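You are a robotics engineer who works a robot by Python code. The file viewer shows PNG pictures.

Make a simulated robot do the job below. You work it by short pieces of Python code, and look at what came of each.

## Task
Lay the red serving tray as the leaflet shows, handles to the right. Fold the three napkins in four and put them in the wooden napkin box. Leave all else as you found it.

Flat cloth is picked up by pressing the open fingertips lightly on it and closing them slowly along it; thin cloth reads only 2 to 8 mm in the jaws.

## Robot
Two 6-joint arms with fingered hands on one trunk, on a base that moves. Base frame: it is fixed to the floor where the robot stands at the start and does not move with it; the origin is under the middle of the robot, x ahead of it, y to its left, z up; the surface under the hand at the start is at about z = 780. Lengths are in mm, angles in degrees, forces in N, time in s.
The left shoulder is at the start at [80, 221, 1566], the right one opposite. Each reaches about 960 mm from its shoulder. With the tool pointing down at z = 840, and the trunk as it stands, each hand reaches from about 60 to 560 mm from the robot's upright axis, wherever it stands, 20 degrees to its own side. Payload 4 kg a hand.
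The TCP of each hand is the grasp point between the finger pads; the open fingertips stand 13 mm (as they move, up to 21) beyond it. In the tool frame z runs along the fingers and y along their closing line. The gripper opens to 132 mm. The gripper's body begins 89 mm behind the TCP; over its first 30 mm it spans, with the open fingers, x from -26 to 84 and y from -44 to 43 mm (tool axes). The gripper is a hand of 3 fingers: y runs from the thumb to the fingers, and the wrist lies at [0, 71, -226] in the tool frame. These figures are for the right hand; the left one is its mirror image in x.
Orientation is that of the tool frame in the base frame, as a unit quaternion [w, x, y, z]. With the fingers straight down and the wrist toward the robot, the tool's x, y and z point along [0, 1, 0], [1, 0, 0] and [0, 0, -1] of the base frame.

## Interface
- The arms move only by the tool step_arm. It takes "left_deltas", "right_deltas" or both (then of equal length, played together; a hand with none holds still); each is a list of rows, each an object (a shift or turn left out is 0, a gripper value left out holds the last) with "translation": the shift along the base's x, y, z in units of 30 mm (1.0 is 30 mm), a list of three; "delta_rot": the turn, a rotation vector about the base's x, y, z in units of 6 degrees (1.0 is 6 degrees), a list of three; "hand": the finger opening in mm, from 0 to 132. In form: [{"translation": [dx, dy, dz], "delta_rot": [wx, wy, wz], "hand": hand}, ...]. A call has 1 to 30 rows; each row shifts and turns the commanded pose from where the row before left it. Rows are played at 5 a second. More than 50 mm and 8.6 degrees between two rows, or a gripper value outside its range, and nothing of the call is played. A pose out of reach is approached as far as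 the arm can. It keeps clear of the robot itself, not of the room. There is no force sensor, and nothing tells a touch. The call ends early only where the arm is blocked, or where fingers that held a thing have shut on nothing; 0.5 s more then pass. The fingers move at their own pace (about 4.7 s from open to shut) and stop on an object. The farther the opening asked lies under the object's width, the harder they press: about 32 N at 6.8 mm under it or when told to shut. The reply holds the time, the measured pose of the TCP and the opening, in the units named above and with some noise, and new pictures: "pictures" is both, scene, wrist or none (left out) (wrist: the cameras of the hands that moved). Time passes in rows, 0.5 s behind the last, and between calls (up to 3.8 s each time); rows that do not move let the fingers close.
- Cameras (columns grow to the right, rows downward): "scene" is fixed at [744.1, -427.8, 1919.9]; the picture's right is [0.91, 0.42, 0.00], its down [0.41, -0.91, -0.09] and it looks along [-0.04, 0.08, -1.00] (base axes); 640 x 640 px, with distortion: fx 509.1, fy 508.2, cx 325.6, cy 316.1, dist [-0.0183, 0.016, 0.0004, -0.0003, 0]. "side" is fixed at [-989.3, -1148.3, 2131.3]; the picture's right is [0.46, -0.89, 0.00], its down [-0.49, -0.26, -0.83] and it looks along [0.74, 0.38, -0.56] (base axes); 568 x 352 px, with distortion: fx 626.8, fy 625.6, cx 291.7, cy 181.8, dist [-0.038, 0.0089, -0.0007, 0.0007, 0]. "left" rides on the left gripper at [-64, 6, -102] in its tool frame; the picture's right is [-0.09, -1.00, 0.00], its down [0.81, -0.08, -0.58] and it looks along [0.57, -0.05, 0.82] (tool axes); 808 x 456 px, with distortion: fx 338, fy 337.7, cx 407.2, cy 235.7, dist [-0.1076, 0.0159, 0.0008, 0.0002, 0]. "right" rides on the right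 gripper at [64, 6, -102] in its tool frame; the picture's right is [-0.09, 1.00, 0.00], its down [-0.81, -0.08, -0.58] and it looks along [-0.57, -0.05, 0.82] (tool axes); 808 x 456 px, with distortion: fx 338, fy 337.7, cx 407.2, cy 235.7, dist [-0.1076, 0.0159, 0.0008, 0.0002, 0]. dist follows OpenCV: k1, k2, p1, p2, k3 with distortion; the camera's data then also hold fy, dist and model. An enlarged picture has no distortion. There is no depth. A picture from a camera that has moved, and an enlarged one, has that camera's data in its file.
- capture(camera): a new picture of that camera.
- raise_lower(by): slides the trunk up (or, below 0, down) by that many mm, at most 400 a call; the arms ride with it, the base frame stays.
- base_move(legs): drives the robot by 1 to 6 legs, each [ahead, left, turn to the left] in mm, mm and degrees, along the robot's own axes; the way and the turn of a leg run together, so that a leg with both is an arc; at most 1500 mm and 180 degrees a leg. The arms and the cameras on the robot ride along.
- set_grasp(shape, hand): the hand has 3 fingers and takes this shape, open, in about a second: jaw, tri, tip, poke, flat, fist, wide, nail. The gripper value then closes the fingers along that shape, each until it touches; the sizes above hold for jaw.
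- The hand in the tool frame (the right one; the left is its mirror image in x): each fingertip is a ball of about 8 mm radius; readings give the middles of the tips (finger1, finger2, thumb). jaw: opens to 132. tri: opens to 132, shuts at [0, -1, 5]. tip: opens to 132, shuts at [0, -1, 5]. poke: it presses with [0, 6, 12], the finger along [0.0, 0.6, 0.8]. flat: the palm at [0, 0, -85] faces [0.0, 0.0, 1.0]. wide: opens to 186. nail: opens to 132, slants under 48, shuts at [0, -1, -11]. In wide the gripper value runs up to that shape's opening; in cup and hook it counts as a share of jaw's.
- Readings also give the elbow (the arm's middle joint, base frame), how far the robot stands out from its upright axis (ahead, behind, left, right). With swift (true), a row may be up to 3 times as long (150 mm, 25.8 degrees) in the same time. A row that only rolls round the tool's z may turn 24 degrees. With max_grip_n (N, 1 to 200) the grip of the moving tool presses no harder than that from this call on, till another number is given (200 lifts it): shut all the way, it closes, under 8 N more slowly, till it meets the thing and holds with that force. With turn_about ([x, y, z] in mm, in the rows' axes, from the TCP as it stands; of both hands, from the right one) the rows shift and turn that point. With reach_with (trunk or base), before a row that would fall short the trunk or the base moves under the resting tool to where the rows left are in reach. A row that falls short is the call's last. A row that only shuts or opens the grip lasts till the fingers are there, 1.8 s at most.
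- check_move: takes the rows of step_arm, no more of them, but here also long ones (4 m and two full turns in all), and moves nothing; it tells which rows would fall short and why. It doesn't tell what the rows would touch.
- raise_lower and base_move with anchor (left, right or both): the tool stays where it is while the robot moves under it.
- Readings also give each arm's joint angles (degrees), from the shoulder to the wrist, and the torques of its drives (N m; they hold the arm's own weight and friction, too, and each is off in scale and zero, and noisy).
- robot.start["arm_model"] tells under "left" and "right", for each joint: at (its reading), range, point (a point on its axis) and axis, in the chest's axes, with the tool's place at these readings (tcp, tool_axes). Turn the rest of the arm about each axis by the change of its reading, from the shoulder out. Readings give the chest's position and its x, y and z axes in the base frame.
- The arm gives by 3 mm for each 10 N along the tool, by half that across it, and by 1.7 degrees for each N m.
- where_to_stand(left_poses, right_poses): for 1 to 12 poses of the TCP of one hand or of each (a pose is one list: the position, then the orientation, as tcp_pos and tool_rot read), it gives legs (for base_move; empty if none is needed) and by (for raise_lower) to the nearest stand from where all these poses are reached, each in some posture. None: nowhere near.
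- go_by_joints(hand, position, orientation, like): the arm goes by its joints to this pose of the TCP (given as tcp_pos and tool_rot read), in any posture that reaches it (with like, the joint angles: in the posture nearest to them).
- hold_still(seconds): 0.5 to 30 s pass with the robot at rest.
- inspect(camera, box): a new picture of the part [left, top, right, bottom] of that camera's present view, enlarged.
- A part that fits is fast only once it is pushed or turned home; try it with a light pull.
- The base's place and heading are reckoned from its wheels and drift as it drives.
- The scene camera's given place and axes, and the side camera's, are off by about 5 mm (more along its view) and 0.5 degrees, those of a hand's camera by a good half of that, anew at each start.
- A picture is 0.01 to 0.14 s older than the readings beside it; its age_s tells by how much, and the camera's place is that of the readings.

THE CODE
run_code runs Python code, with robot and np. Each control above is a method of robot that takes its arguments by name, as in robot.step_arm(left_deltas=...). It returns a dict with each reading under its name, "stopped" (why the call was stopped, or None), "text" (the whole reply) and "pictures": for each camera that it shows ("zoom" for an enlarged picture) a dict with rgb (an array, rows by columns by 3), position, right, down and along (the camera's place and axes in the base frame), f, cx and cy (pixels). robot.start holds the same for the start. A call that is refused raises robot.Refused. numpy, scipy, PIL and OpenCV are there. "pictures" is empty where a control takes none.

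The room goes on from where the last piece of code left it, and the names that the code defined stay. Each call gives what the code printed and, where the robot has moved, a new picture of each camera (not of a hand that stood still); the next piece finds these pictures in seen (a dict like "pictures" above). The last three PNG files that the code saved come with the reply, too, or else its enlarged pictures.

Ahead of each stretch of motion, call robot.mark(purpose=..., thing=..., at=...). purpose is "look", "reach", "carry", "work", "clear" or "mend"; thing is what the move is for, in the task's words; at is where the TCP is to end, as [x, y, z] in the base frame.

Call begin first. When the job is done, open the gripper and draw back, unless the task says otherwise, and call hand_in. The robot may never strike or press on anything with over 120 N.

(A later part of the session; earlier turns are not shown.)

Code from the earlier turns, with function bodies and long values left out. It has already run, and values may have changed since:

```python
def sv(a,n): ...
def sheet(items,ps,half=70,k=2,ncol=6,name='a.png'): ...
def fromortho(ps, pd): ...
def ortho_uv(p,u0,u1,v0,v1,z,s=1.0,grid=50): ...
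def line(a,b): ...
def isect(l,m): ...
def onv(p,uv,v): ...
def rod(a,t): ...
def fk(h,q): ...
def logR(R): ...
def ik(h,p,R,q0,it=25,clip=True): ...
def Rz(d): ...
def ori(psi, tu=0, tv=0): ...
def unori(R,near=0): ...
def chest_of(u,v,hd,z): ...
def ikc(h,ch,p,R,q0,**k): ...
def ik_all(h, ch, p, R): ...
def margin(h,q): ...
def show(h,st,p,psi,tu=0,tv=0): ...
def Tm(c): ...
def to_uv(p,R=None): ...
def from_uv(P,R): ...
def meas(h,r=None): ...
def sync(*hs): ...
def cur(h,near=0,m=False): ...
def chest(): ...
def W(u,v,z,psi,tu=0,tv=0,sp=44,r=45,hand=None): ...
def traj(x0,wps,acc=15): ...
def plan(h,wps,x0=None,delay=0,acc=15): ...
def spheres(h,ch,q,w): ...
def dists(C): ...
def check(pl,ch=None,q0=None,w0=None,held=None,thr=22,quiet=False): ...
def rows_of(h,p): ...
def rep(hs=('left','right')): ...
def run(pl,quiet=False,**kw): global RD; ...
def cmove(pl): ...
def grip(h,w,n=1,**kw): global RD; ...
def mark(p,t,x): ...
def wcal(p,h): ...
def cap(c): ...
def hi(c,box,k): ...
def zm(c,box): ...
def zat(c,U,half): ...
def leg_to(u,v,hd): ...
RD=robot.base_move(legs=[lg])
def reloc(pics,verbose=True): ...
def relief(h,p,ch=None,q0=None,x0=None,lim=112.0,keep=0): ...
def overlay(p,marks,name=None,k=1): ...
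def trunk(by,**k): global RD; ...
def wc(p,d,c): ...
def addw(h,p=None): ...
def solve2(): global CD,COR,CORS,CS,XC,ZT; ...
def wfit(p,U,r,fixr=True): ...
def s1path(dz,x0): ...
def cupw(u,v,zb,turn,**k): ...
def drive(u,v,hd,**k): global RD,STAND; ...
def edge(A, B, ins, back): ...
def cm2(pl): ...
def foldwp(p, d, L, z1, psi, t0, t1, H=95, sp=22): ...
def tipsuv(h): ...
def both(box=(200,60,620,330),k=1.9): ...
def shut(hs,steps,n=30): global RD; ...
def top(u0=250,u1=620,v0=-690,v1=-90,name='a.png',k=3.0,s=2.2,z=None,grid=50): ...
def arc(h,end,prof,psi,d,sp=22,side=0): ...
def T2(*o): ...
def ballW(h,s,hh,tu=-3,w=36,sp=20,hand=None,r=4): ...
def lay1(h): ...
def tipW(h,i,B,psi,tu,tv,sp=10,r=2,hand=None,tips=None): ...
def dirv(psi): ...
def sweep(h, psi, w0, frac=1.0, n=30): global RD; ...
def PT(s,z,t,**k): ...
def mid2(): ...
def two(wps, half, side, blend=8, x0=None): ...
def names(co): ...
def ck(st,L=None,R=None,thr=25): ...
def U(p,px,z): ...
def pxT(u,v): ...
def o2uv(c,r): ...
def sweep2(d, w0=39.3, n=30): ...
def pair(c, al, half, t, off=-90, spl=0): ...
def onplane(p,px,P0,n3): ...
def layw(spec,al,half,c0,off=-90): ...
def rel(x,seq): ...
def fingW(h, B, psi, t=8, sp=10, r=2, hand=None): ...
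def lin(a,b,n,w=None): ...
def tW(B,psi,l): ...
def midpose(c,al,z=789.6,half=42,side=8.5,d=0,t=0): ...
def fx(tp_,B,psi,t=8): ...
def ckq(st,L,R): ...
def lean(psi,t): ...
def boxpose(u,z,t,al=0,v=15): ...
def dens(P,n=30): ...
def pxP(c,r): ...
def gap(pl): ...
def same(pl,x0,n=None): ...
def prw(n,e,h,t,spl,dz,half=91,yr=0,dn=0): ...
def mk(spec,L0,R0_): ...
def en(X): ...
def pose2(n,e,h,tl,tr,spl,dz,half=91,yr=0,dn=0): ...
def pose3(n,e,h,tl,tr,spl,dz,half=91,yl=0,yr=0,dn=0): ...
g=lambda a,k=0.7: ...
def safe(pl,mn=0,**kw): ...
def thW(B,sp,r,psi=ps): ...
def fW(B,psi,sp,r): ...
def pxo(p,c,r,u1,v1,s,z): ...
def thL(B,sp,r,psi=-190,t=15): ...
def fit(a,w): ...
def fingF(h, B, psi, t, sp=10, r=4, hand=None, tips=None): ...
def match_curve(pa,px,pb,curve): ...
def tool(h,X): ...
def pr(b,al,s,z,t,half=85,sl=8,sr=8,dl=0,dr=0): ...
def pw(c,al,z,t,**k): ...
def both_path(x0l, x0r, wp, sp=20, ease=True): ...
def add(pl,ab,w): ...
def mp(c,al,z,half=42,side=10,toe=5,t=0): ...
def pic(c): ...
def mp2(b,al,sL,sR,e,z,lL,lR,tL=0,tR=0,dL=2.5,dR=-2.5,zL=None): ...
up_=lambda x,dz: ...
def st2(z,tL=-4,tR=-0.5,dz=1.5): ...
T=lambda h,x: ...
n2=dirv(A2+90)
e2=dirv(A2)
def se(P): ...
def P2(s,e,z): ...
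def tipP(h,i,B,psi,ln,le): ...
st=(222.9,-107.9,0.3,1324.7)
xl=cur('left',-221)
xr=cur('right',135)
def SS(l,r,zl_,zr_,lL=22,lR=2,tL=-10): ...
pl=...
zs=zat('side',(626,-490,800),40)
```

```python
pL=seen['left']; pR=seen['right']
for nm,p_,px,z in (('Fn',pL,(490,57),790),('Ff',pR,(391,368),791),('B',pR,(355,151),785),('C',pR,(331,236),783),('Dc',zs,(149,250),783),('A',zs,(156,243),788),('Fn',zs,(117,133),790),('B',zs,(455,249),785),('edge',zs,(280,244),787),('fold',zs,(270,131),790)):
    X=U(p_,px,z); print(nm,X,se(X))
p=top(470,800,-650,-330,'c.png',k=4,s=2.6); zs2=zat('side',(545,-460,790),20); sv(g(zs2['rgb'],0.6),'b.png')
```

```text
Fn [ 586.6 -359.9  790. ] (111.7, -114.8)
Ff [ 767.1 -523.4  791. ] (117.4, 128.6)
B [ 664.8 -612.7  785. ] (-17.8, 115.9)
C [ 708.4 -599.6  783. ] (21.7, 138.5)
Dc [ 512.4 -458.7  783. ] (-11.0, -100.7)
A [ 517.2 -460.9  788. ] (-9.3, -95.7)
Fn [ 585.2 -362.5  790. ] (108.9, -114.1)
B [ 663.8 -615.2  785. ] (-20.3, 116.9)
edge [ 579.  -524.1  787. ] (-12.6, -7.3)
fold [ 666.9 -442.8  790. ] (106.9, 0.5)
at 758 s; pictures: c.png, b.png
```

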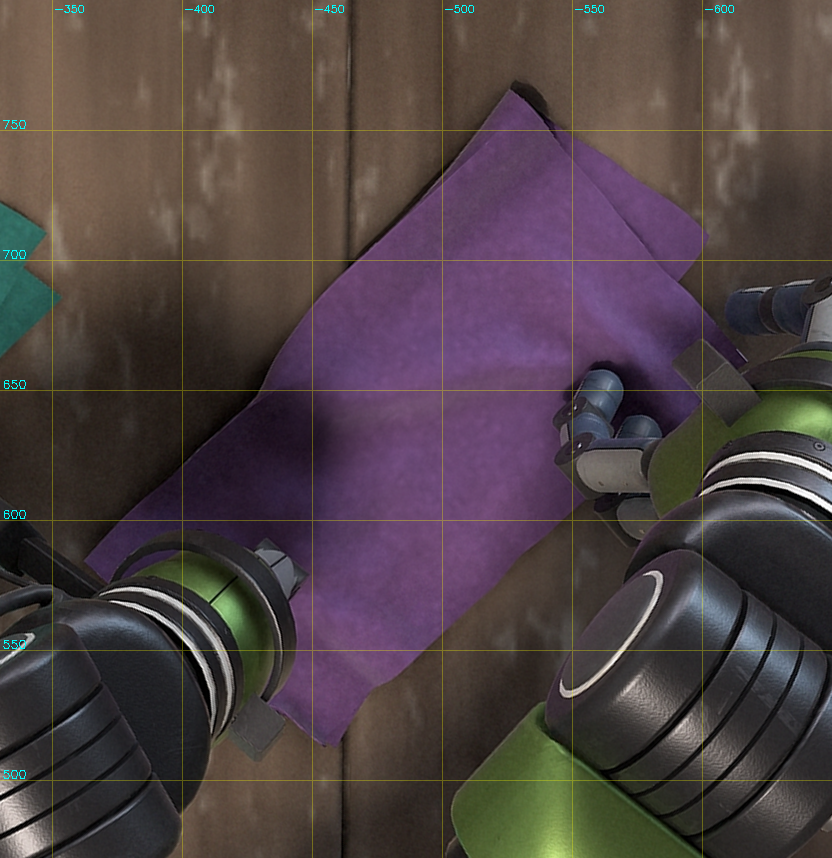

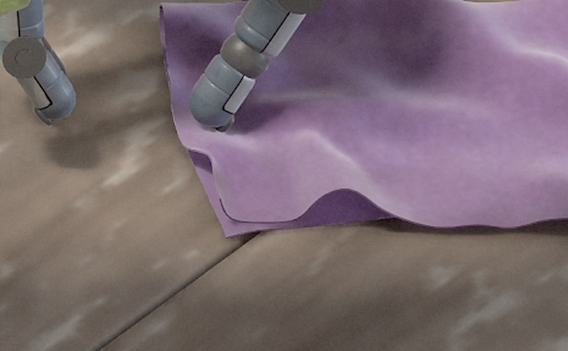

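```python
xl=cur('left',-221); xr=cur('right',132)
Tt=np.array(RD['right_fingertips']); io=int(np.argmin([se(t)[0] for t in tipsuv('right')[:2]])); Fo=tipsuv('right')[io]; print(io,se(Fo),[se(t) for t in tipsuv('right')])
s0,e0=se(Fo); p=[]
for lR in (5,9): p.append((tipP('right',io,P2(s0-1,e0+1,786.3),131,lR,8),None))
for k in range(1,5):
    f=k/4; p.append((tipP('right',io,P2(s0+13*f,e0+1+16*f,786.3),130,9,8),None))
pl={'right':p}; safe(pl,12); cm2(pl)
mark('mend','purple napkin',p[-1][0][:3]); run(pl)
print(tipsuv('right').round(1))
zs=zat('side',(626,-490,800),40); sv(g(zs['rgb'],0.6),'b.png'); p=top(470,800,-650,-330,'c.png',k=4,s=2.6)
```

```text
0 (-12.6, 67.7) [(-12.6, 67.7), (12.6, 69.6), (-4.6, 128.7)]
Traceback (most recent call last):
  File "code323", line 7, in <module>
    pl={'right':p}; safe(pl,12); cm2(pl)
                    ~~~~^^^^^^^
  File "code235", line 2, in safe
    b=io.StringIO()
      ^^^^^^^^^^^
AttributeError: 'int' object has no attribute 'StringIO'
at 758 s; pictures: none, as the robot has not moved
```

```python
import io
pl={'right':p} if isinstance(p,list) else pl
safe(pl,12); cm2(pl)
mark('mend','purple napkin',pl['right'][-1][0][:3]); run(pl)
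print(tipsuv('right').round(1))
zs=zat('side',(626,-490,800),40); sv(g(zs['rgb'],0.6),'b.png'); pt=top(470,800,-650,-330,'c.png',k=4,s=2.6)
```

```text
right rows 6 ik err 0.0 margin 6 @1 [39, -5, 111, -1, -59, -166] max step 6 end [37, -2, 109, -3, -59, -163]
  near: {'l:table': (3, 'tip', 0), 'r:table': (-3, 'tip', 0)} arms (46, 'palm', 'fore', 0)
every row is in reach
right fingertips at the last pose, as now bent (base frame): [[465.0, -741.0, 786.0], [487.0, -732.0, 790.0], [499.0, -792.0, 797.0]]
right [ 680.5 -592.6  799.9  130.3   11.4    1.2] off [-1.6  0.1  2.6  0.3 -0.6  0.2] w 44.3 q [38, -3, 110, -3, -60, -163]
t 759.7 chest z 1324.8 stopped None
[[ 652.9 -578.   789.3]
 [ 671.9 -561.7  793.4]
 [ 700.8 -616.4  799.8]]
at 760 s; pictures: scene, right, side, b.png, c.png
```

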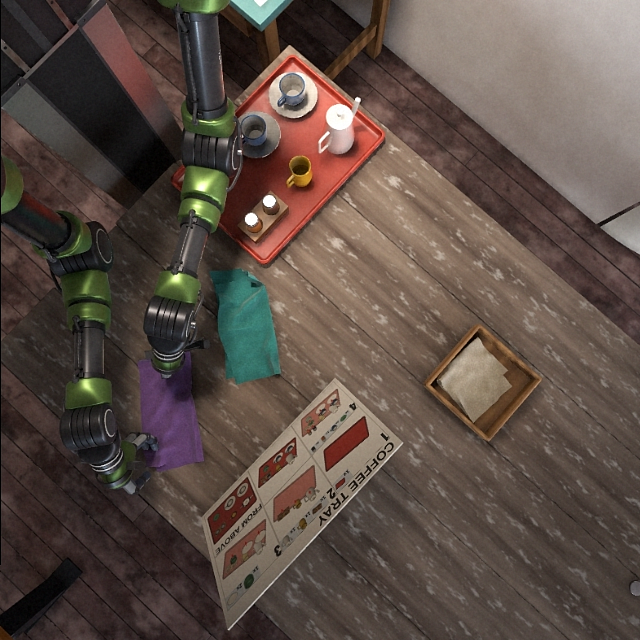

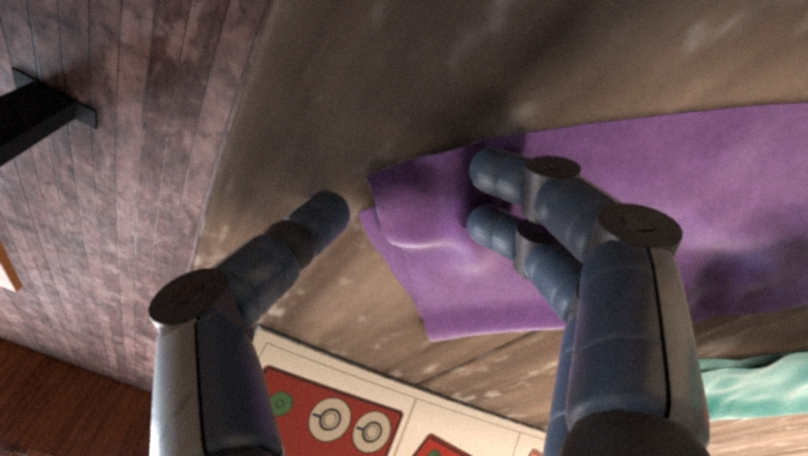

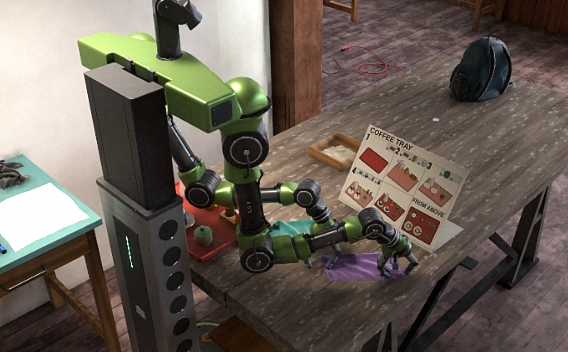

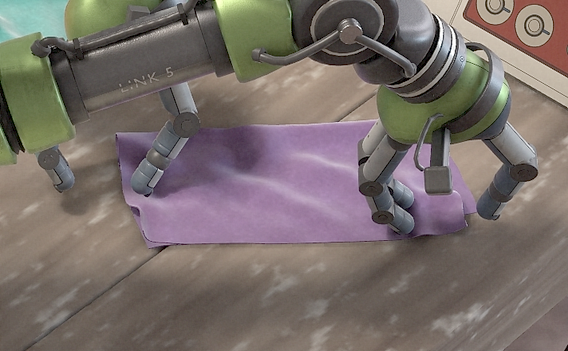

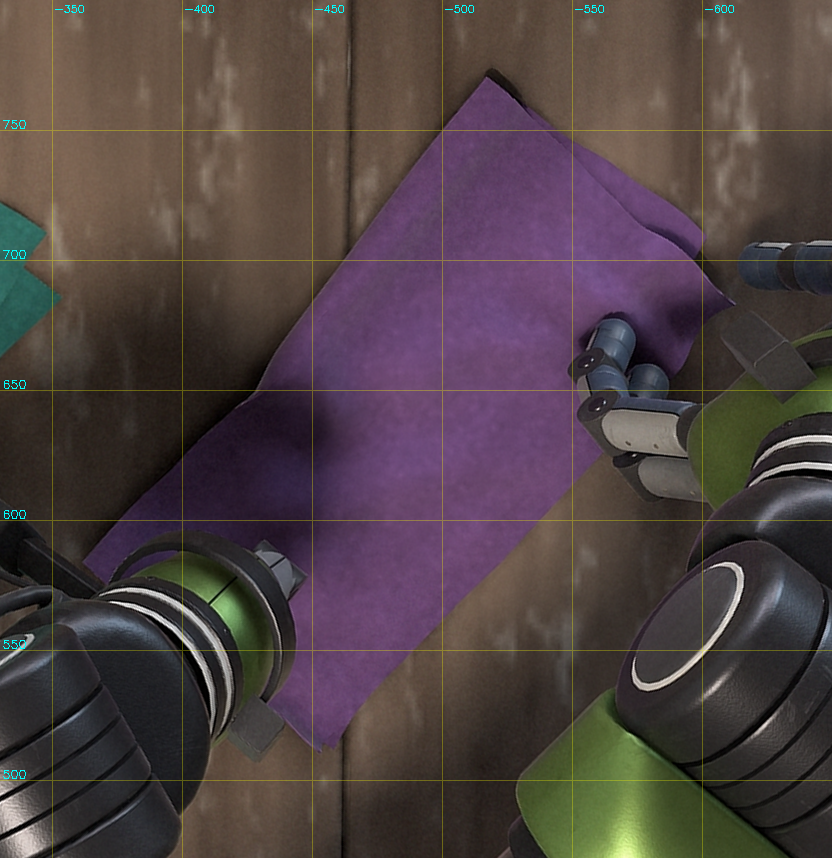

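```python
b3=np.array([610.,-527.]); A3=-39.5; n3=dirv(A3+90); e3=dirv(A3)
def se3(P): P=np.array(P)[:2]-b3; return (float(round(P@n3,1)),float(round(P@e3,1)))
print([se3(P) for P in ((585,-362),(771,-517),(512,-453),(513,-459),(710,-601),(683,-613),(648,-429),(690,-454))])
def st3(z,e=-2,tL=-4.2,tR=-1.0,lL=22.5,lR=1.5,sL=85,sR=12): return mp2(b3,A3,sL,sR,e,z,lL,lR,tL,tR,dL=0,dR=-4,zL=z+1.6)
xl=cur('left',-221); xr=cur('right',130)
w1=(up_(xl,12),up_(xr,12)); 
w2=(st3(822,-40,-6,0,25,4,90,10)[0],st3(820,30,-6,2,25,4,90,10)[1])
pl=both_path(xl,xr,[w1,w2,st3(806)],16)
for z in (800,795,792,790.8): add(pl,st3(z),None)
safe(pl,8); cm2(pl)
p2={'left':[],'right':[]}; add(p2,st3(790.8,24,-7),0); print(ckq(st,*st3(790.8,24,-7)))
```

```text
[(111.4, -124.2), (110.1, 117.9), (-5.2, -122.7), (-9.2, -118.1), (6.5, 124.2), (-19.9, 111.0), (99.8, -33.0), (107.2, 15.3)]
left rows 17 ik err 0.0 margin 6 @16 [-52, 39, 48, 14, -48, -166] max step 5 end [-52, 39, 48, 14, -48, -166]
right rows 17 ik err 0.0 margin 5 @7 [34, -6, 118, -4, -69, -167] max step 2 end [30, -11, 119, -8, -70, -165]
  near: {'l:table': (-4, 'tip', 16), 'r:table': (-3, 'tip', 16)} arms (18, 'wrist', 'wrist', 12)
every row is in reach
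left fingertips at the last pose, as now bent (base frame): [[497.0, -600.0, 784.0], [479.0, -613.0, 794.0], [521.0, -658.0, 785.0]]
right fingertips at the last pose, as now bent (base frame): [[420.0, -651.0, 786.0], [441.0, -639.0, 786.0], [461.0, -698.0, 786.0]]
L[-51, 51, 27, 17, -42, -170] m2 R[31, -8, 115, -8, -70, -166] m5 {'l:table': (-4, 'tip', 0), 'r:table': (-3, 'tip', 0)} arms (20, 'wrist', 'wrist', 0)
at 760 s; pictures: scene, side
```

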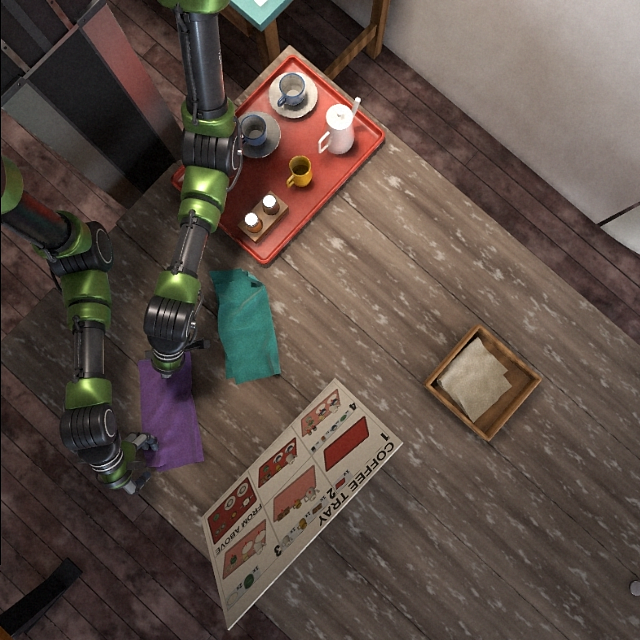

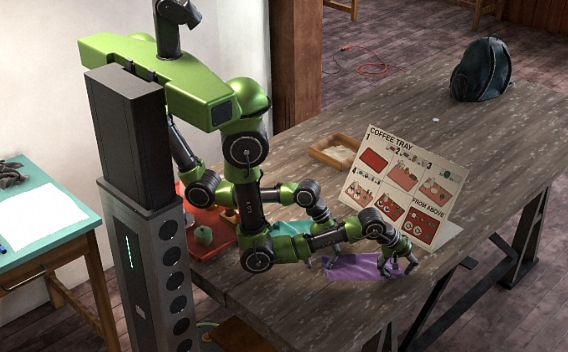

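```python
def st3(z,e=-2,tL=-4.0,tR=-1.0,lL=22,lR=1.5,sL=85,sR=12): return mp2(b3,A3,sL,sR,e,z,lL,lR,tL,tR,dL=2,dR=-4,zL=z+1.6)
w2=(st3(822,-40,-6,0,25,4,90,10)[0],st3(820,30,-6,2,25,4,90,10)[1])
pl=both_path(xl,xr,[w1,w2,st3(806)],16)
for z in (800,795,792,790.8): add(pl,st3(z),None)
safe(pl,8); cm2(pl); print(ckq(st,*st3(790.8,24,-5)))
mark('reach','purple napkin',np.r_[b3+n3*48,791]); run(pl)
print(tipsuv('left').round(1),tipsuv('right').round(1),[se3(t) for t in tipsuv('left')],[se3(t) for t in tipsuv('right')])
zs0=zat('side',(636,-490,800),40); sv(g(zs0['rgb'],0.6),'b.png'); both((60,40,760,400))
```

```text
left rows 17 ik err 0.0 margin 10 @16 [-52, 39, 48, 11, -48, -162] max step 5 end [-52, 39, 48, 11, -48, -162]
right rows 17 ik err 0.0 margin 5 @7 [34, -6, 118, -4, -69, -167] max step 2 end [30, -11, 119, -8, -70, -165]
  near: {'l:table': (-4, 'tip', 16), 'r:table': (-3, 'tip', 16)} arms (14, 'wrist', 'wrist', 12)
every row is in reach
left fingertips at the last pose, as now bent (base frame): [[496.0, -601.0, 785.0], [478.0, -614.0, 794.0], [522.0, -657.0, 784.0]]
right fingertips at the last pose, as now bent (base frame): [[420.0, -651.0, 786.0], [441.0, -639.0, 786.0], [461.0, -698.0, 786.0]]
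L[-52, 47, 33, 13, -43, -165] m7 R[31, -8, 115, -8, -70, -166] m5 {'l:table': (-3, 'tip', 0), 'r:table': (-3, 'tip', 0)} arms (14, 'wrist', 'wrist', 0)
left [ 662.8 -461.   797.3  142.5  -16.9  -14.9] off [ 0.3 -0.8  4.9  0.   0.2 -0.5] w 44.0 q [-52, 38, 52, 11, -50, -161]
right [ 615.5 -515.7  794.6  136.5    0.3    1.8] off [-0.6  0.7  3.8 -0.   0.1 -0. ] w 44.3 q [30, -12, 120, -8, -70, -166]
t 763.3 chest z 1325.0 stopped None
[[ 644.1 -434.6  789.9]
 [ 630.8 -452.6  799.6]
 [ 685.  -480.3  790.7]] [[ 585.  -504.3  789.5]
 [ 603.9 -486.3  790. ]
 [ 637.9 -537.2  790.4]] [(93.0, -32.5), (70.7, -31.3), (83.8, 28.2)] [(1.6, -33.7), (27.5, -30.6), (9.9, 28.0)]
at 763 s; pictures: scene, right, left, side, b.png, a.png
```

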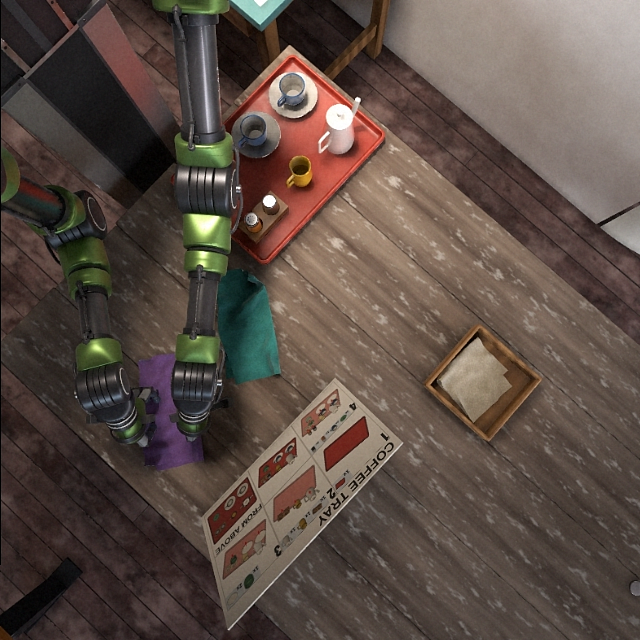

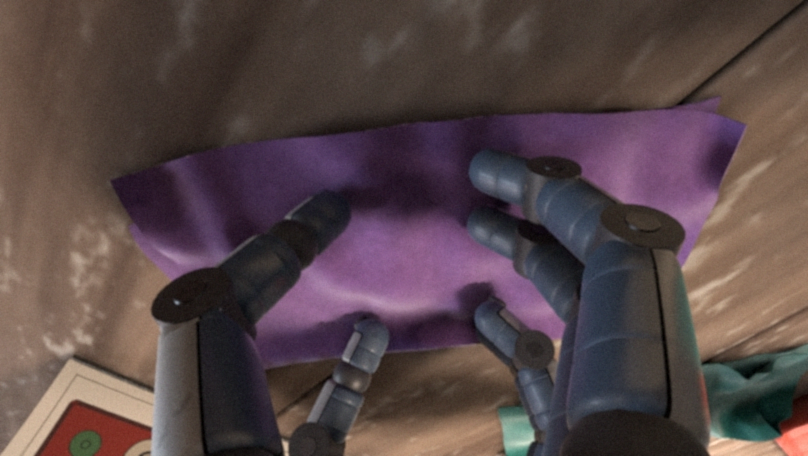

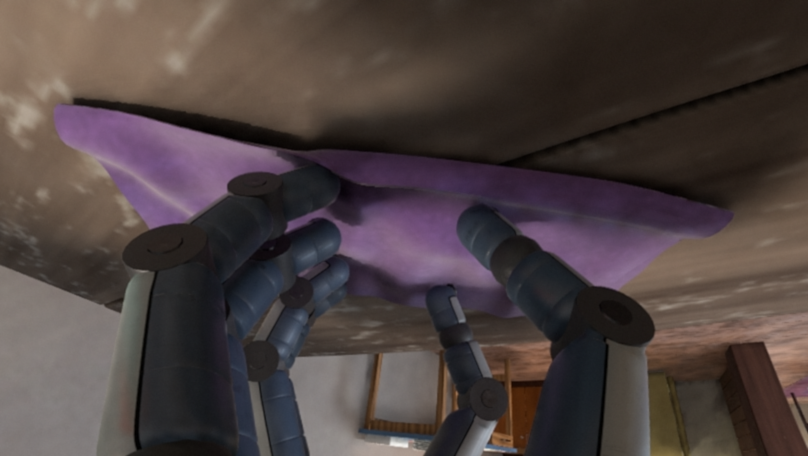

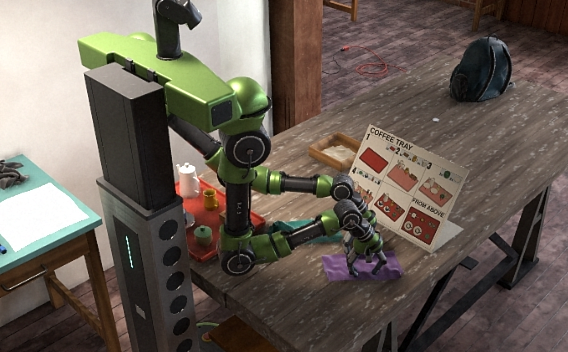

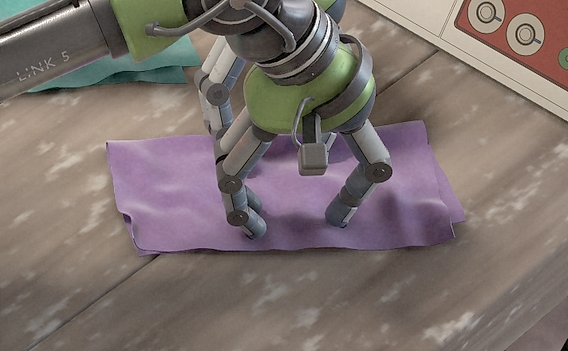

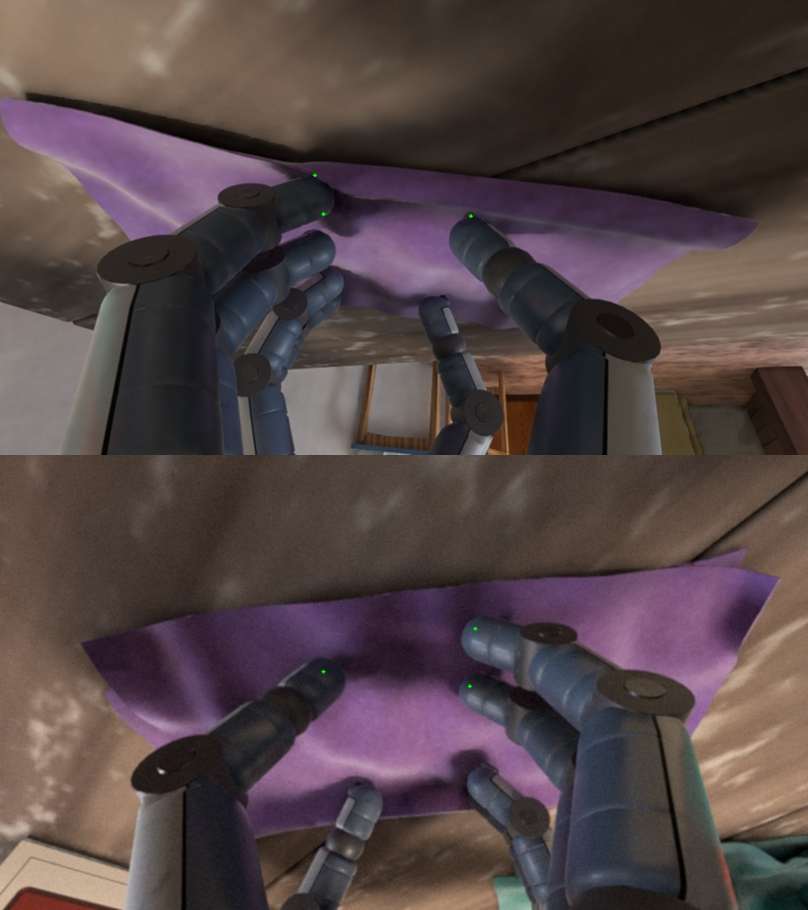

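```python
E={nm:se3(U(zs0,px,z)) for nm,px,z in (('Dc',(137,255),783),('A',(141,249),788),('Fn',(106,142),791),('Ff',(424,120),791),('C',(465,220),783),('B',(454,237),786))}; print(E)
ec=np.mean([v[1] for v in E.values()]); print('centre e',ec); assert abs(ec+2)<6
pl={'left':[],'right':[]}
for k,w in enumerate([38.5,33,27.5,22,16.5,0,0,0,0]):
    sh=min(25.5,3.0*(k+1)); add(pl,st3(790.8+(0 if k<6 else 0.4*(k-5)),-2+sh,-4-0.15*k),w)
safe(pl,8)
mark('reach','purple napkin',np.r_[b3+n3*48+e3*24,791]); run(pl,max_grip_n=30); shut(['left','right'],[0])
print([se3(t) for t in tipsuv('left')],[se3(t) for t in tipsuv('right')],tipsuv('left')[:,2].round(1),tipsuv('right')[:,2].round(1))
zs=zat('side',(636,-490,800),40); sv(np.vstack([g(zs0['rgb']),g(zs['rgb'])]),'b.png'); both((200,60,620,330))
```

```text
{'Dc': (-5.2, -120.3), 'A': (-4.7, -117.5), 'Fn': (110.0, -125.7), 'Ff': (109.4, 116.7), 'C': (5.7, 121.9), 'B': (-14.2, 108.2)}
centre e -2.7833333333333337
left rows 9 ik err 0.0 margin 7 @8 [-52, 49, 31, 13, -42, -165] max step 5 end [-52, 49, 31, 13, -42, -165]
right rows 9 ik err 0.0 margin 6 @8 [31, -7, 115, -8, -70, -166] max step 2 end [31, -7, 115, -8, -70, -166]
  near: {'l:table': (-5, 'tip', 5), 'r:table': (-3, 'tip', 5)} arms (14, 'wrist', 'wrist', 0)
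left [ 681.8 -476.6  795.8  142.4  -18.1  -13.5] off [-0.4 -0.3  2.2 -0.1 -0.1  0.1] w 5.6 q [-52, 47, 36, 13, -45, -164]
right [ 635.2 -531.6  791.9  136.6    0.3    1.8] off [-0.6  1.1 -0.1  0.1  0.1 -0. ] w 10.2 q [31, -8, 116, -8, -70, -166]
t 765.8 chest z 1324.7 stopped None
[(5.3, [[-12.0, 5.5, 3.6], [12.4, 2.8, 2.0], [0.0, 1.5, -2.3]]), (10.2, [[11.2, 6.3, 0.7], [-12.9, 6.7, 3.1], [-0.5, -2.7, -1.7]])] None
left [ 681.8 -476.5  796.   142.4  -18.1  -13.5] off [-0.4 -0.2  2.4 -0.1 -0.1  0.1] w 5.3 q [-52, 47, 36, 12, -45, -164]
right [ 635.1 -531.5  791.8  136.6    0.3    1.8] off [-0.6  1.2 -0.2  0.1  0.1 -0. ] w 10.2 q [31, -8, 116, -8, -70, -166]
t 766.2 chest z 1324.7 stopped None
[(94.3, 16.9), (72.3, 20.9), (85.4, 22.0)] [(1.8, 15.2), (25.9, 16.4), (12.8, 25.0)] [788.8 799.  798.3] [790.9 789.2 793.5]
at 767 s; pictures: scene, right, left, side, b.png, a.png
```

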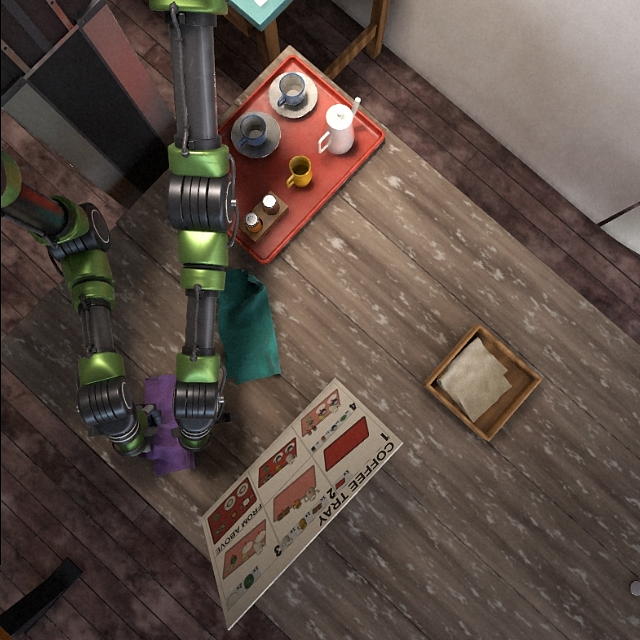

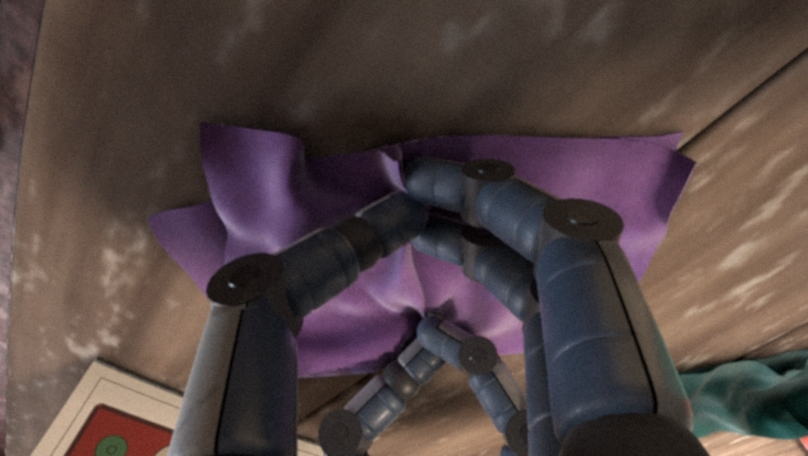

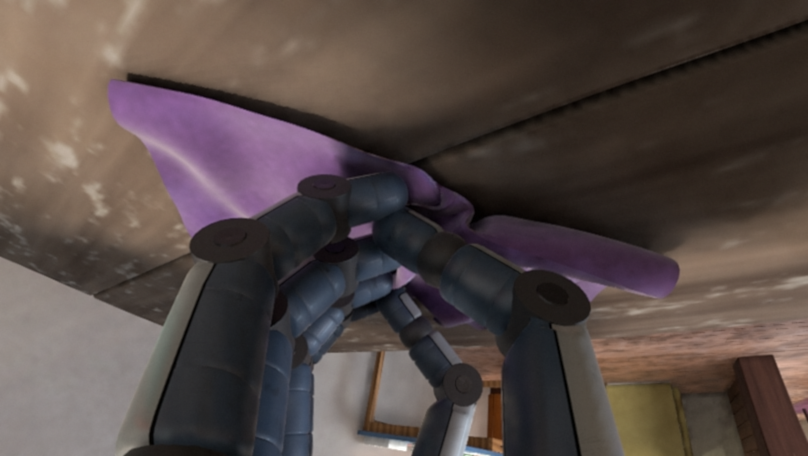

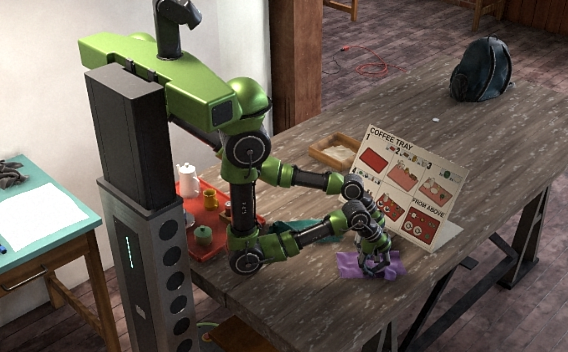

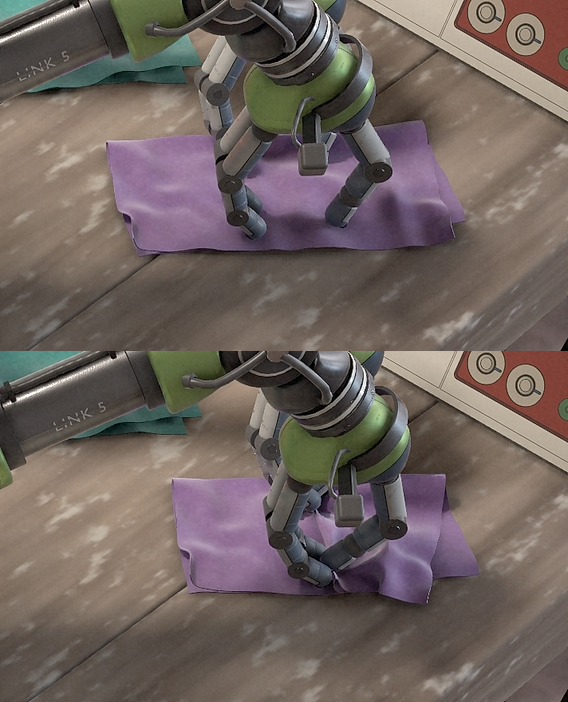

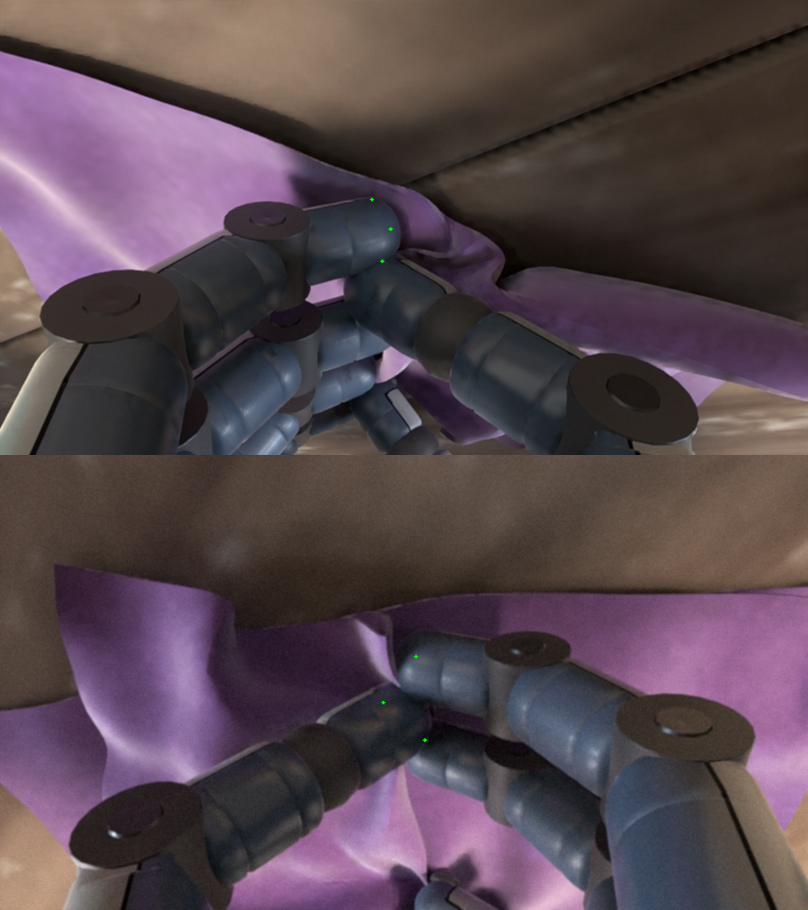

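```python
pl={'left':[],'right':[]}
for z,w in ((795,0),(799,0),(802,12),(805,20),(809,30),(814,40),(820,50),(826,56),(830,56)): add(pl,st3(z,23.5+(z-795)*0.3,-3),w)
safe(pl,8); mark('mend','purple napkin',np.r_[b3+n3*48+e3*34,830]); run(pl); shut(['left','right'],[56])
zs=zat('side',(646,-495,800),30); sv(g(zs['rgb'],0.6),'b.png')
zl=zm('left',(110,50,690,376)); zr=zm('right',(130,30,700,350)); sv(np.vstack([g(zl['rgb'],0.6),g(zr['rgb'],0.6)]),'a.png')
```

```text
left rows 9 ik err 0.0 margin 8 @0 [-52, 45, 38, 12, -43, -164] max step 3 end [-52, 46, 42, 11, -48, -163]
right rows 9 ik err 0.0 margin 5 @8 [31, -4, 119, -7, -76, -167] max step 1 end [31, -4, 119, -7, -76, -167]
  near: {'l:table': (-1, 'tip', 0), 'r:table': (0, 'tip', 0)} arms (14, 'wrist', 'wrist', 8)
left [ 689.9 -482.8  830.2  142.5  -16.5  -15.2] off [-0.5  0.2 -1.4  0.  -0.2 -0.2] w 55.5 q [-52, 45, 45, 11, -49, -162]
right [ 643.5 -538.7  829.3  136.6    0.3    1.8] off [-0.4  0.7 -0.7  0.1  0.1 -0. ] w 54.9 q [31, -5, 120, -7, -76, -167]
t 768.9 chest z 1324.7 stopped None
[(55.5, [[-12.0, 36.1, 5.2], [12.7, 36.2, 5.3], [-0.7, -36.7, 3.8]]), (54.9, [[11.5, 36.5, 5.3], [-12.0, 36.0, 5.1], [0.4, -36.8, 3.4]])] None
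left [ 689.9 -482.9  830.2  142.5  -16.5  -15.2] off [-0.4  0.1 -1.4  0.  -0.2 -0.2] w 55.5 q [-52, 45, 45, 11, -49, -162]
right [ 643.7 -538.8  829.2  136.6    0.3    1.8] off [-0.2  0.5 -0.8  0.1  0.1 -0. ] w 54.9 q [31, -5, 120, -7, -76, -167]
t 769.2 chest z 1324.7 stopped None
at 769 s; pictures: scene, right, left, side, b.png, a.png
```

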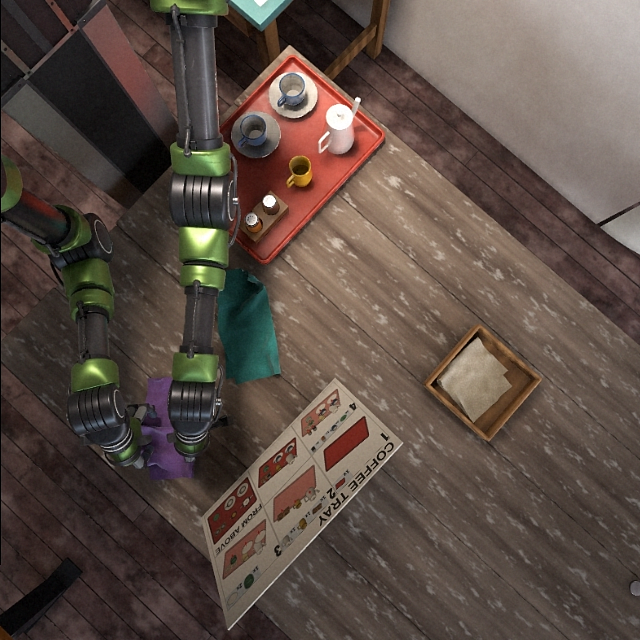

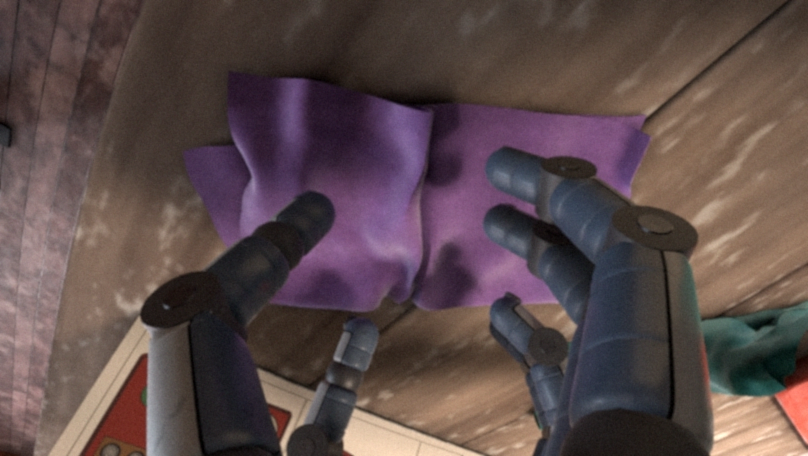

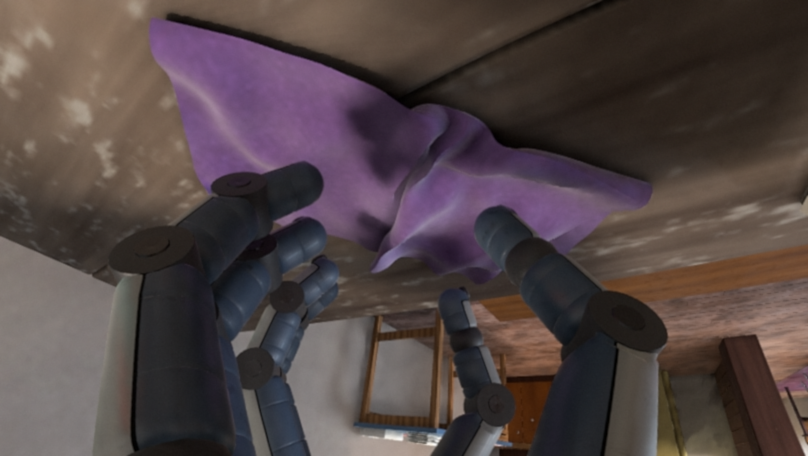

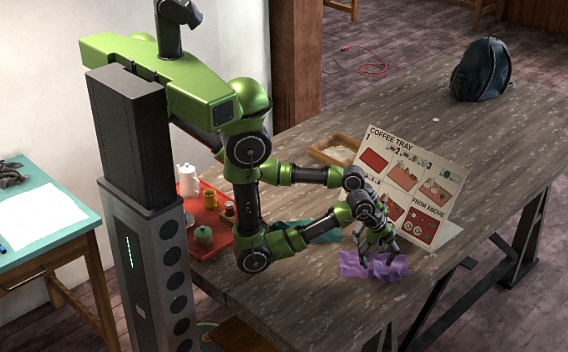

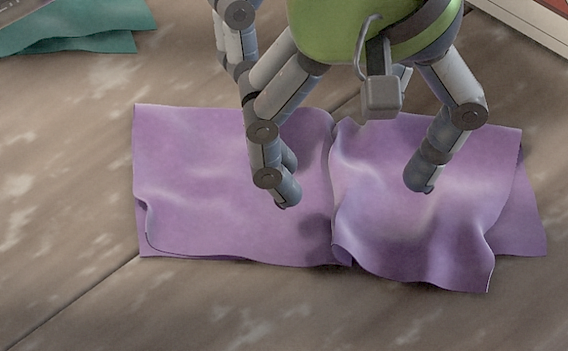

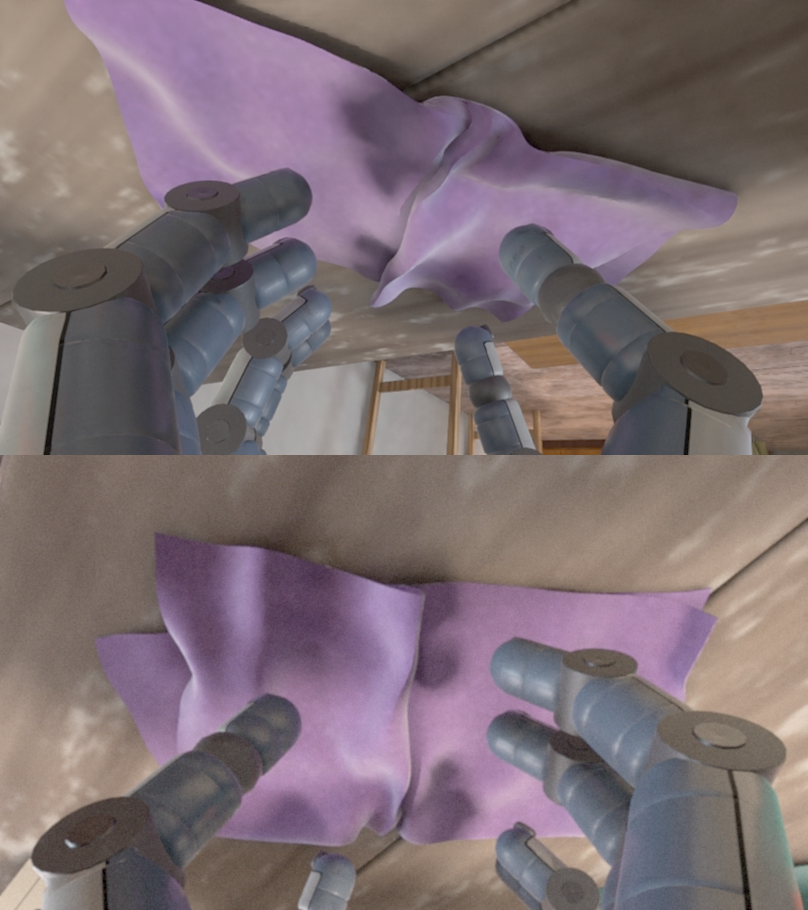

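```python
for nm,o in (('Ff',((zs,(521,131)),(zl,(737,197)))),('C',((zs,(547,254)),(zr,(96,183)))),('B',((zs,(487,292)),(zr,(155,78)))),('Dc',((zs,(140,256)),(zr,(711,135)))),
             ('pleat hem',((zs,(333,243)),(zr,(424,140)))),('wave',((zs,(425,279)),(zr,(255,92))))):
    X,e=T2(*o); print(nm,X,se3(X),e)
for nm,px,z in (('Fn',(135,104),791),('fold1',(250,108),790),('fold2',(300,107),790),('edge',(250,260),785),('edge2',(385,278),785),('edge3',(455,290),785),('side',(487,235),795)): X=U(zs,px,z); print(nm,X,se3(X))
pL=seen['left']
for nm,px,z in (('Fn',(150,20),791),('f',(300,52),789),('f',(360,77),789),('f',(400,99),787),('f',(560,152),789)): X=U(pL,px,z); print(nm,X,se3(X))
```

```text
Ff [ 778.5 -557.1  787.7] (84.0, 149.2) [0.5, 0.5]
C [ 707.7 -624.8  783.7] (-13.3, 137.6) [1.3, 1.3]
B [ 657.4 -621.4  788.1] (-42.7, 96.6) [0.7, 0.7]
Dc [ 551.2 -471.4  787. ] (5.5, -80.7) [0.7, 0.7]
pleat hem [ 613.2 -551.2  807.7] (-16.6, 17.9) [0.4, 0.4]
wave [ 638.3 -595.4  793.8] (-34.8, 65.3) [0.2, 0.2]
Fn [ 642.2 -389.2  791. ] (126.8, -62.8)
fold1 [ 686.  -437.2  790. ] (117.6, 1.5)
fold2 [ 706.4 -456.9  790. ] (115.4, 29.8)
edge [ 592.4 -513.7  785. ] (-0.9, -22.0)
edge2 [ 632.  -574.3  785. ] (-22.5, 47.1)
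edge3 [ 650.6 -606.7  785. ] (-35.7, 82.0)
side [ 688.2 -599.   795. ] (-5.8, 106.1)
Fn [ 646.8 -385.7  791. ] (132.4, -61.5)
f [ 682.2 -425.   789. ] (124.6, -9.2)
f [ 694.4 -443.8  789. ] (117.9, 12.2)
f [ 700.9 -459.9  787. ] (109.6, 27.5)
f [ 747.8 -512.5  789. ] (98.8, 97.1)
at 769 s; pictures: none, as the robot has not moved
```

```python
b4=np.array([551.,-471.]); A4=-47; n4=dirv(A4+90); e4=dirv(A4)
def se4(P): P=np.array(P)[:2]-b4; return (float(round(P@n4,1)),float(round(P@e4,1)))
def P4(s,e,z): return np.r_[b4+n4*s+e4*e,z]
T44={'left':np.array([[-12,30,5.2],[12,30,5.2],[0,-31,4.0]]),'right':np.array([[12,30,5.2],[-12,30,5.2],[0,-31,3.8]])}
def hp(h,s,e,z,side,t,d,tip=None):
    l=(-n4 if h=='left' else n4)*side+e4*t; psi=A4+d+(-180 if h=='left' else 180); P=P4(s,e,z)
    if tip is not None: P=P-ori(psi,*l)@(T44[h][:2].mean(0) if tip=='f' else T44[h][tip])
    return np.r_[P,psi,l]
Lp=lambda e,z,s=100: hp('left',s,e,z,22,-3.8,4)
Rp=lambda s,e,z,side=9: hp('right',s,e,z,side,8,-2,tip=0)
xl=cur('left',-218); xr=cur('right',136)
pl=both_path(xl,xr,[(Lp(70,822),Rp(-8,150,822)),(Lp(50,806),Rp(-14,168,803))],14)
pl={h:[(x,44) for x,_ in p] for h,p in pl.items()}
for zl_,zr_ in ((801,796),(796,790),(792.6,786.3)): add(pl,(Lp(50,zl_),Rp(-14,168,zr_)),44)
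for k in range(1,7):
    f=k/6; add(pl,(Lp(50,792.6),Rp(-14+15*f**1.5,168+31*f,786.3)),44)
safe(pl,10); cm2(pl)
print([[se4(t) for t in x[:3]+T44[h]@ori(*x[3:]).T] for h,x in ((h,p[-1][0]) for h,p in pl.items())],[(x[:3]+T44[h]@ori(*x[3:]).T)[:,2].round(1) for h,x in ((h,p[-1][0]) for h,p in pl.items())])
```

```text
left rows 18 ik err 0.0 margin 2 @11 [-51, 36, 53, 16, -53, -170] max step 3 end [-51, 36, 53, 16, -53, -170]
right rows 18 ik err 0.0 margin 5 @8 [40, 0, 109, 0, -61, -167] max step 3 end [39, 4, 101, -2, -57, -165]
  near: {'l:table': (-3, 'tip', 11), 'r:table': (-3, 'tip', 11)} arms (19, 'wrist', 'wrist', 0)
every row is in reach
left fingertips at the last pose, as now bent (base frame): [[499.0, -573.0, 786.0], [480.0, -585.0, 795.0], [525.0, -642.0, 784.0]]
right fingertips at the last pose, as now bent (base frame): [[483.0, -782.0, 785.0], [504.0, -772.0, 789.0], [522.0, -843.0, 798.0]]
[[(107.6, 18.8), (85.4, 20.8), (100.1, 80.6)], [(1.0, 199.0), (24.7, 199.6), (9.9, 259.5)]] [array([786.1, 794.9, 786.1]), array([786.3, 790.2, 797.7])]
at 769 s; pictures: scene, side
```

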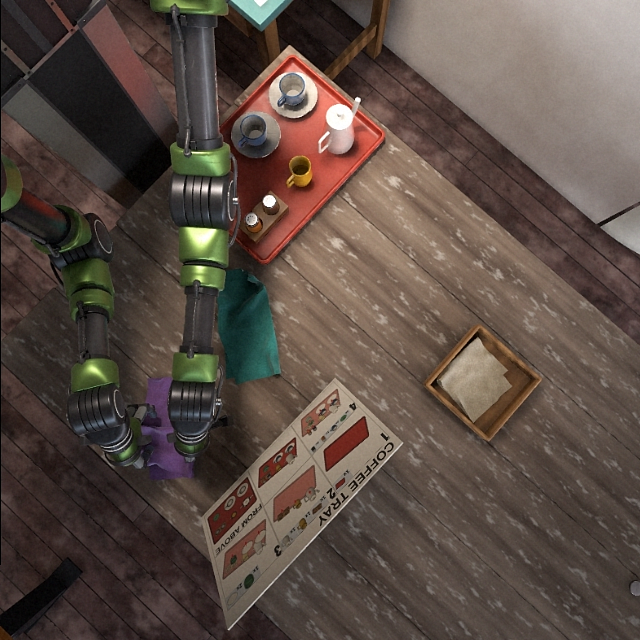

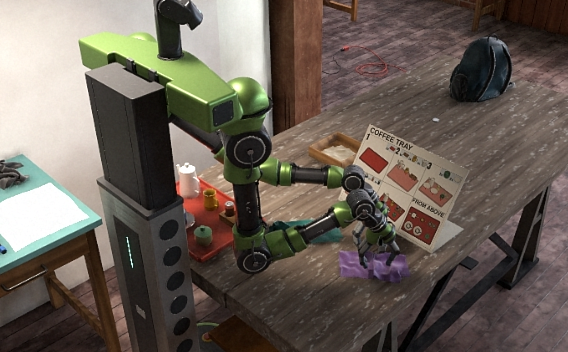

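```python
Lp=lambda e,z,s=99: hp('left',s,e,z,22,-3.8,7)
pl=both_path(xl,xr,[(Lp(70,822),Rp(-8,150,822)),(Lp(50,806),Rp(-14,168,803))],14)
pl={h:[(x,44) for x,_ in p] for h,p in pl.items()}
for zl_,zr_ in ((801,796),(796,790),(792.8,786.3)): add(pl,(Lp(50,zl_),Rp(-14,168,zr_)),44)
for k in range(1,7):
    f=k/6; add(pl,(Lp(50,792.8),Rp(-14+15*f**1.5,168+31*f,786.3)),44)
safe(pl,10); cm2(pl)
mark('mend','purple napkin',pl['right'][-1][0][:3]); run(pl)
print([se4(t) for t in tipsuv('left')],[se4(t) for t in tipsuv('right')],tipsuv('left')[:,2].round(1),tipsuv('right')[:,2].round(1))
zs=zat('side',(656,-505,800),36); sv(g(zs['rgb'],0.6),'b.png'); pt=top(510,830,-670,-350,'c.png',k=4,s=2.6)
```

```text
left rows 18 ik err 0.0 margin 6 @11 [-51, 37, 54, 13, -53, -166] max step 3 end [-51, 37, 54, 13, -53, -166]
right rows 18 ik err 0.0 margin 5 @8 [40, 0, 109, 0, -61, -167] max step 3 end [39, 4, 101, -2, -57, -165]
  near: {'l:table': (-3, 'tip', 11), 'r:table': (-3, 'tip', 11)} arms (19, 'wrist', 'wrist', 0)
every row is in reach
left fingertips at the last pose, as now bent (base frame): [[496.0, -574.0, 787.0], [478.0, -587.0, 796.0], [526.0, -642.0, 784.0]]
right fingertips at the last pose, as now bent (base frame): [[483.0, -782.0, 785.0], [504.0, -772.0, 789.0], [522.0, -843.0, 798.0]]
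left [ 657.4 -440.1  797.9  139.7  -18.4  -12.9] off [-0.1 -0.1  5.1 -0.3  0.3 -0.7] w 43.7 q [-51, 36, 56, 14, -54, -166]
right [ 712.7 -630.1  800.6  131.    11.7    0.2] off [-1.8  0.6  3.3 -0.  -0.3 -0.1] w 43.1 q [39, 4, 102, -2, -58, -166]
t 773.4 chest z 1324.8 stopped None
[(104.9, 18.3), (83.2, 22.0), (101.3, 79.5)] [(0.6, 197.6), (24.2, 198.3), (8.8, 258.1)] [791.1 800.8 791.9] [789.  793.2 800.4]
at 773 s; pictures: scene, right, left, side, b.png, c.png
```

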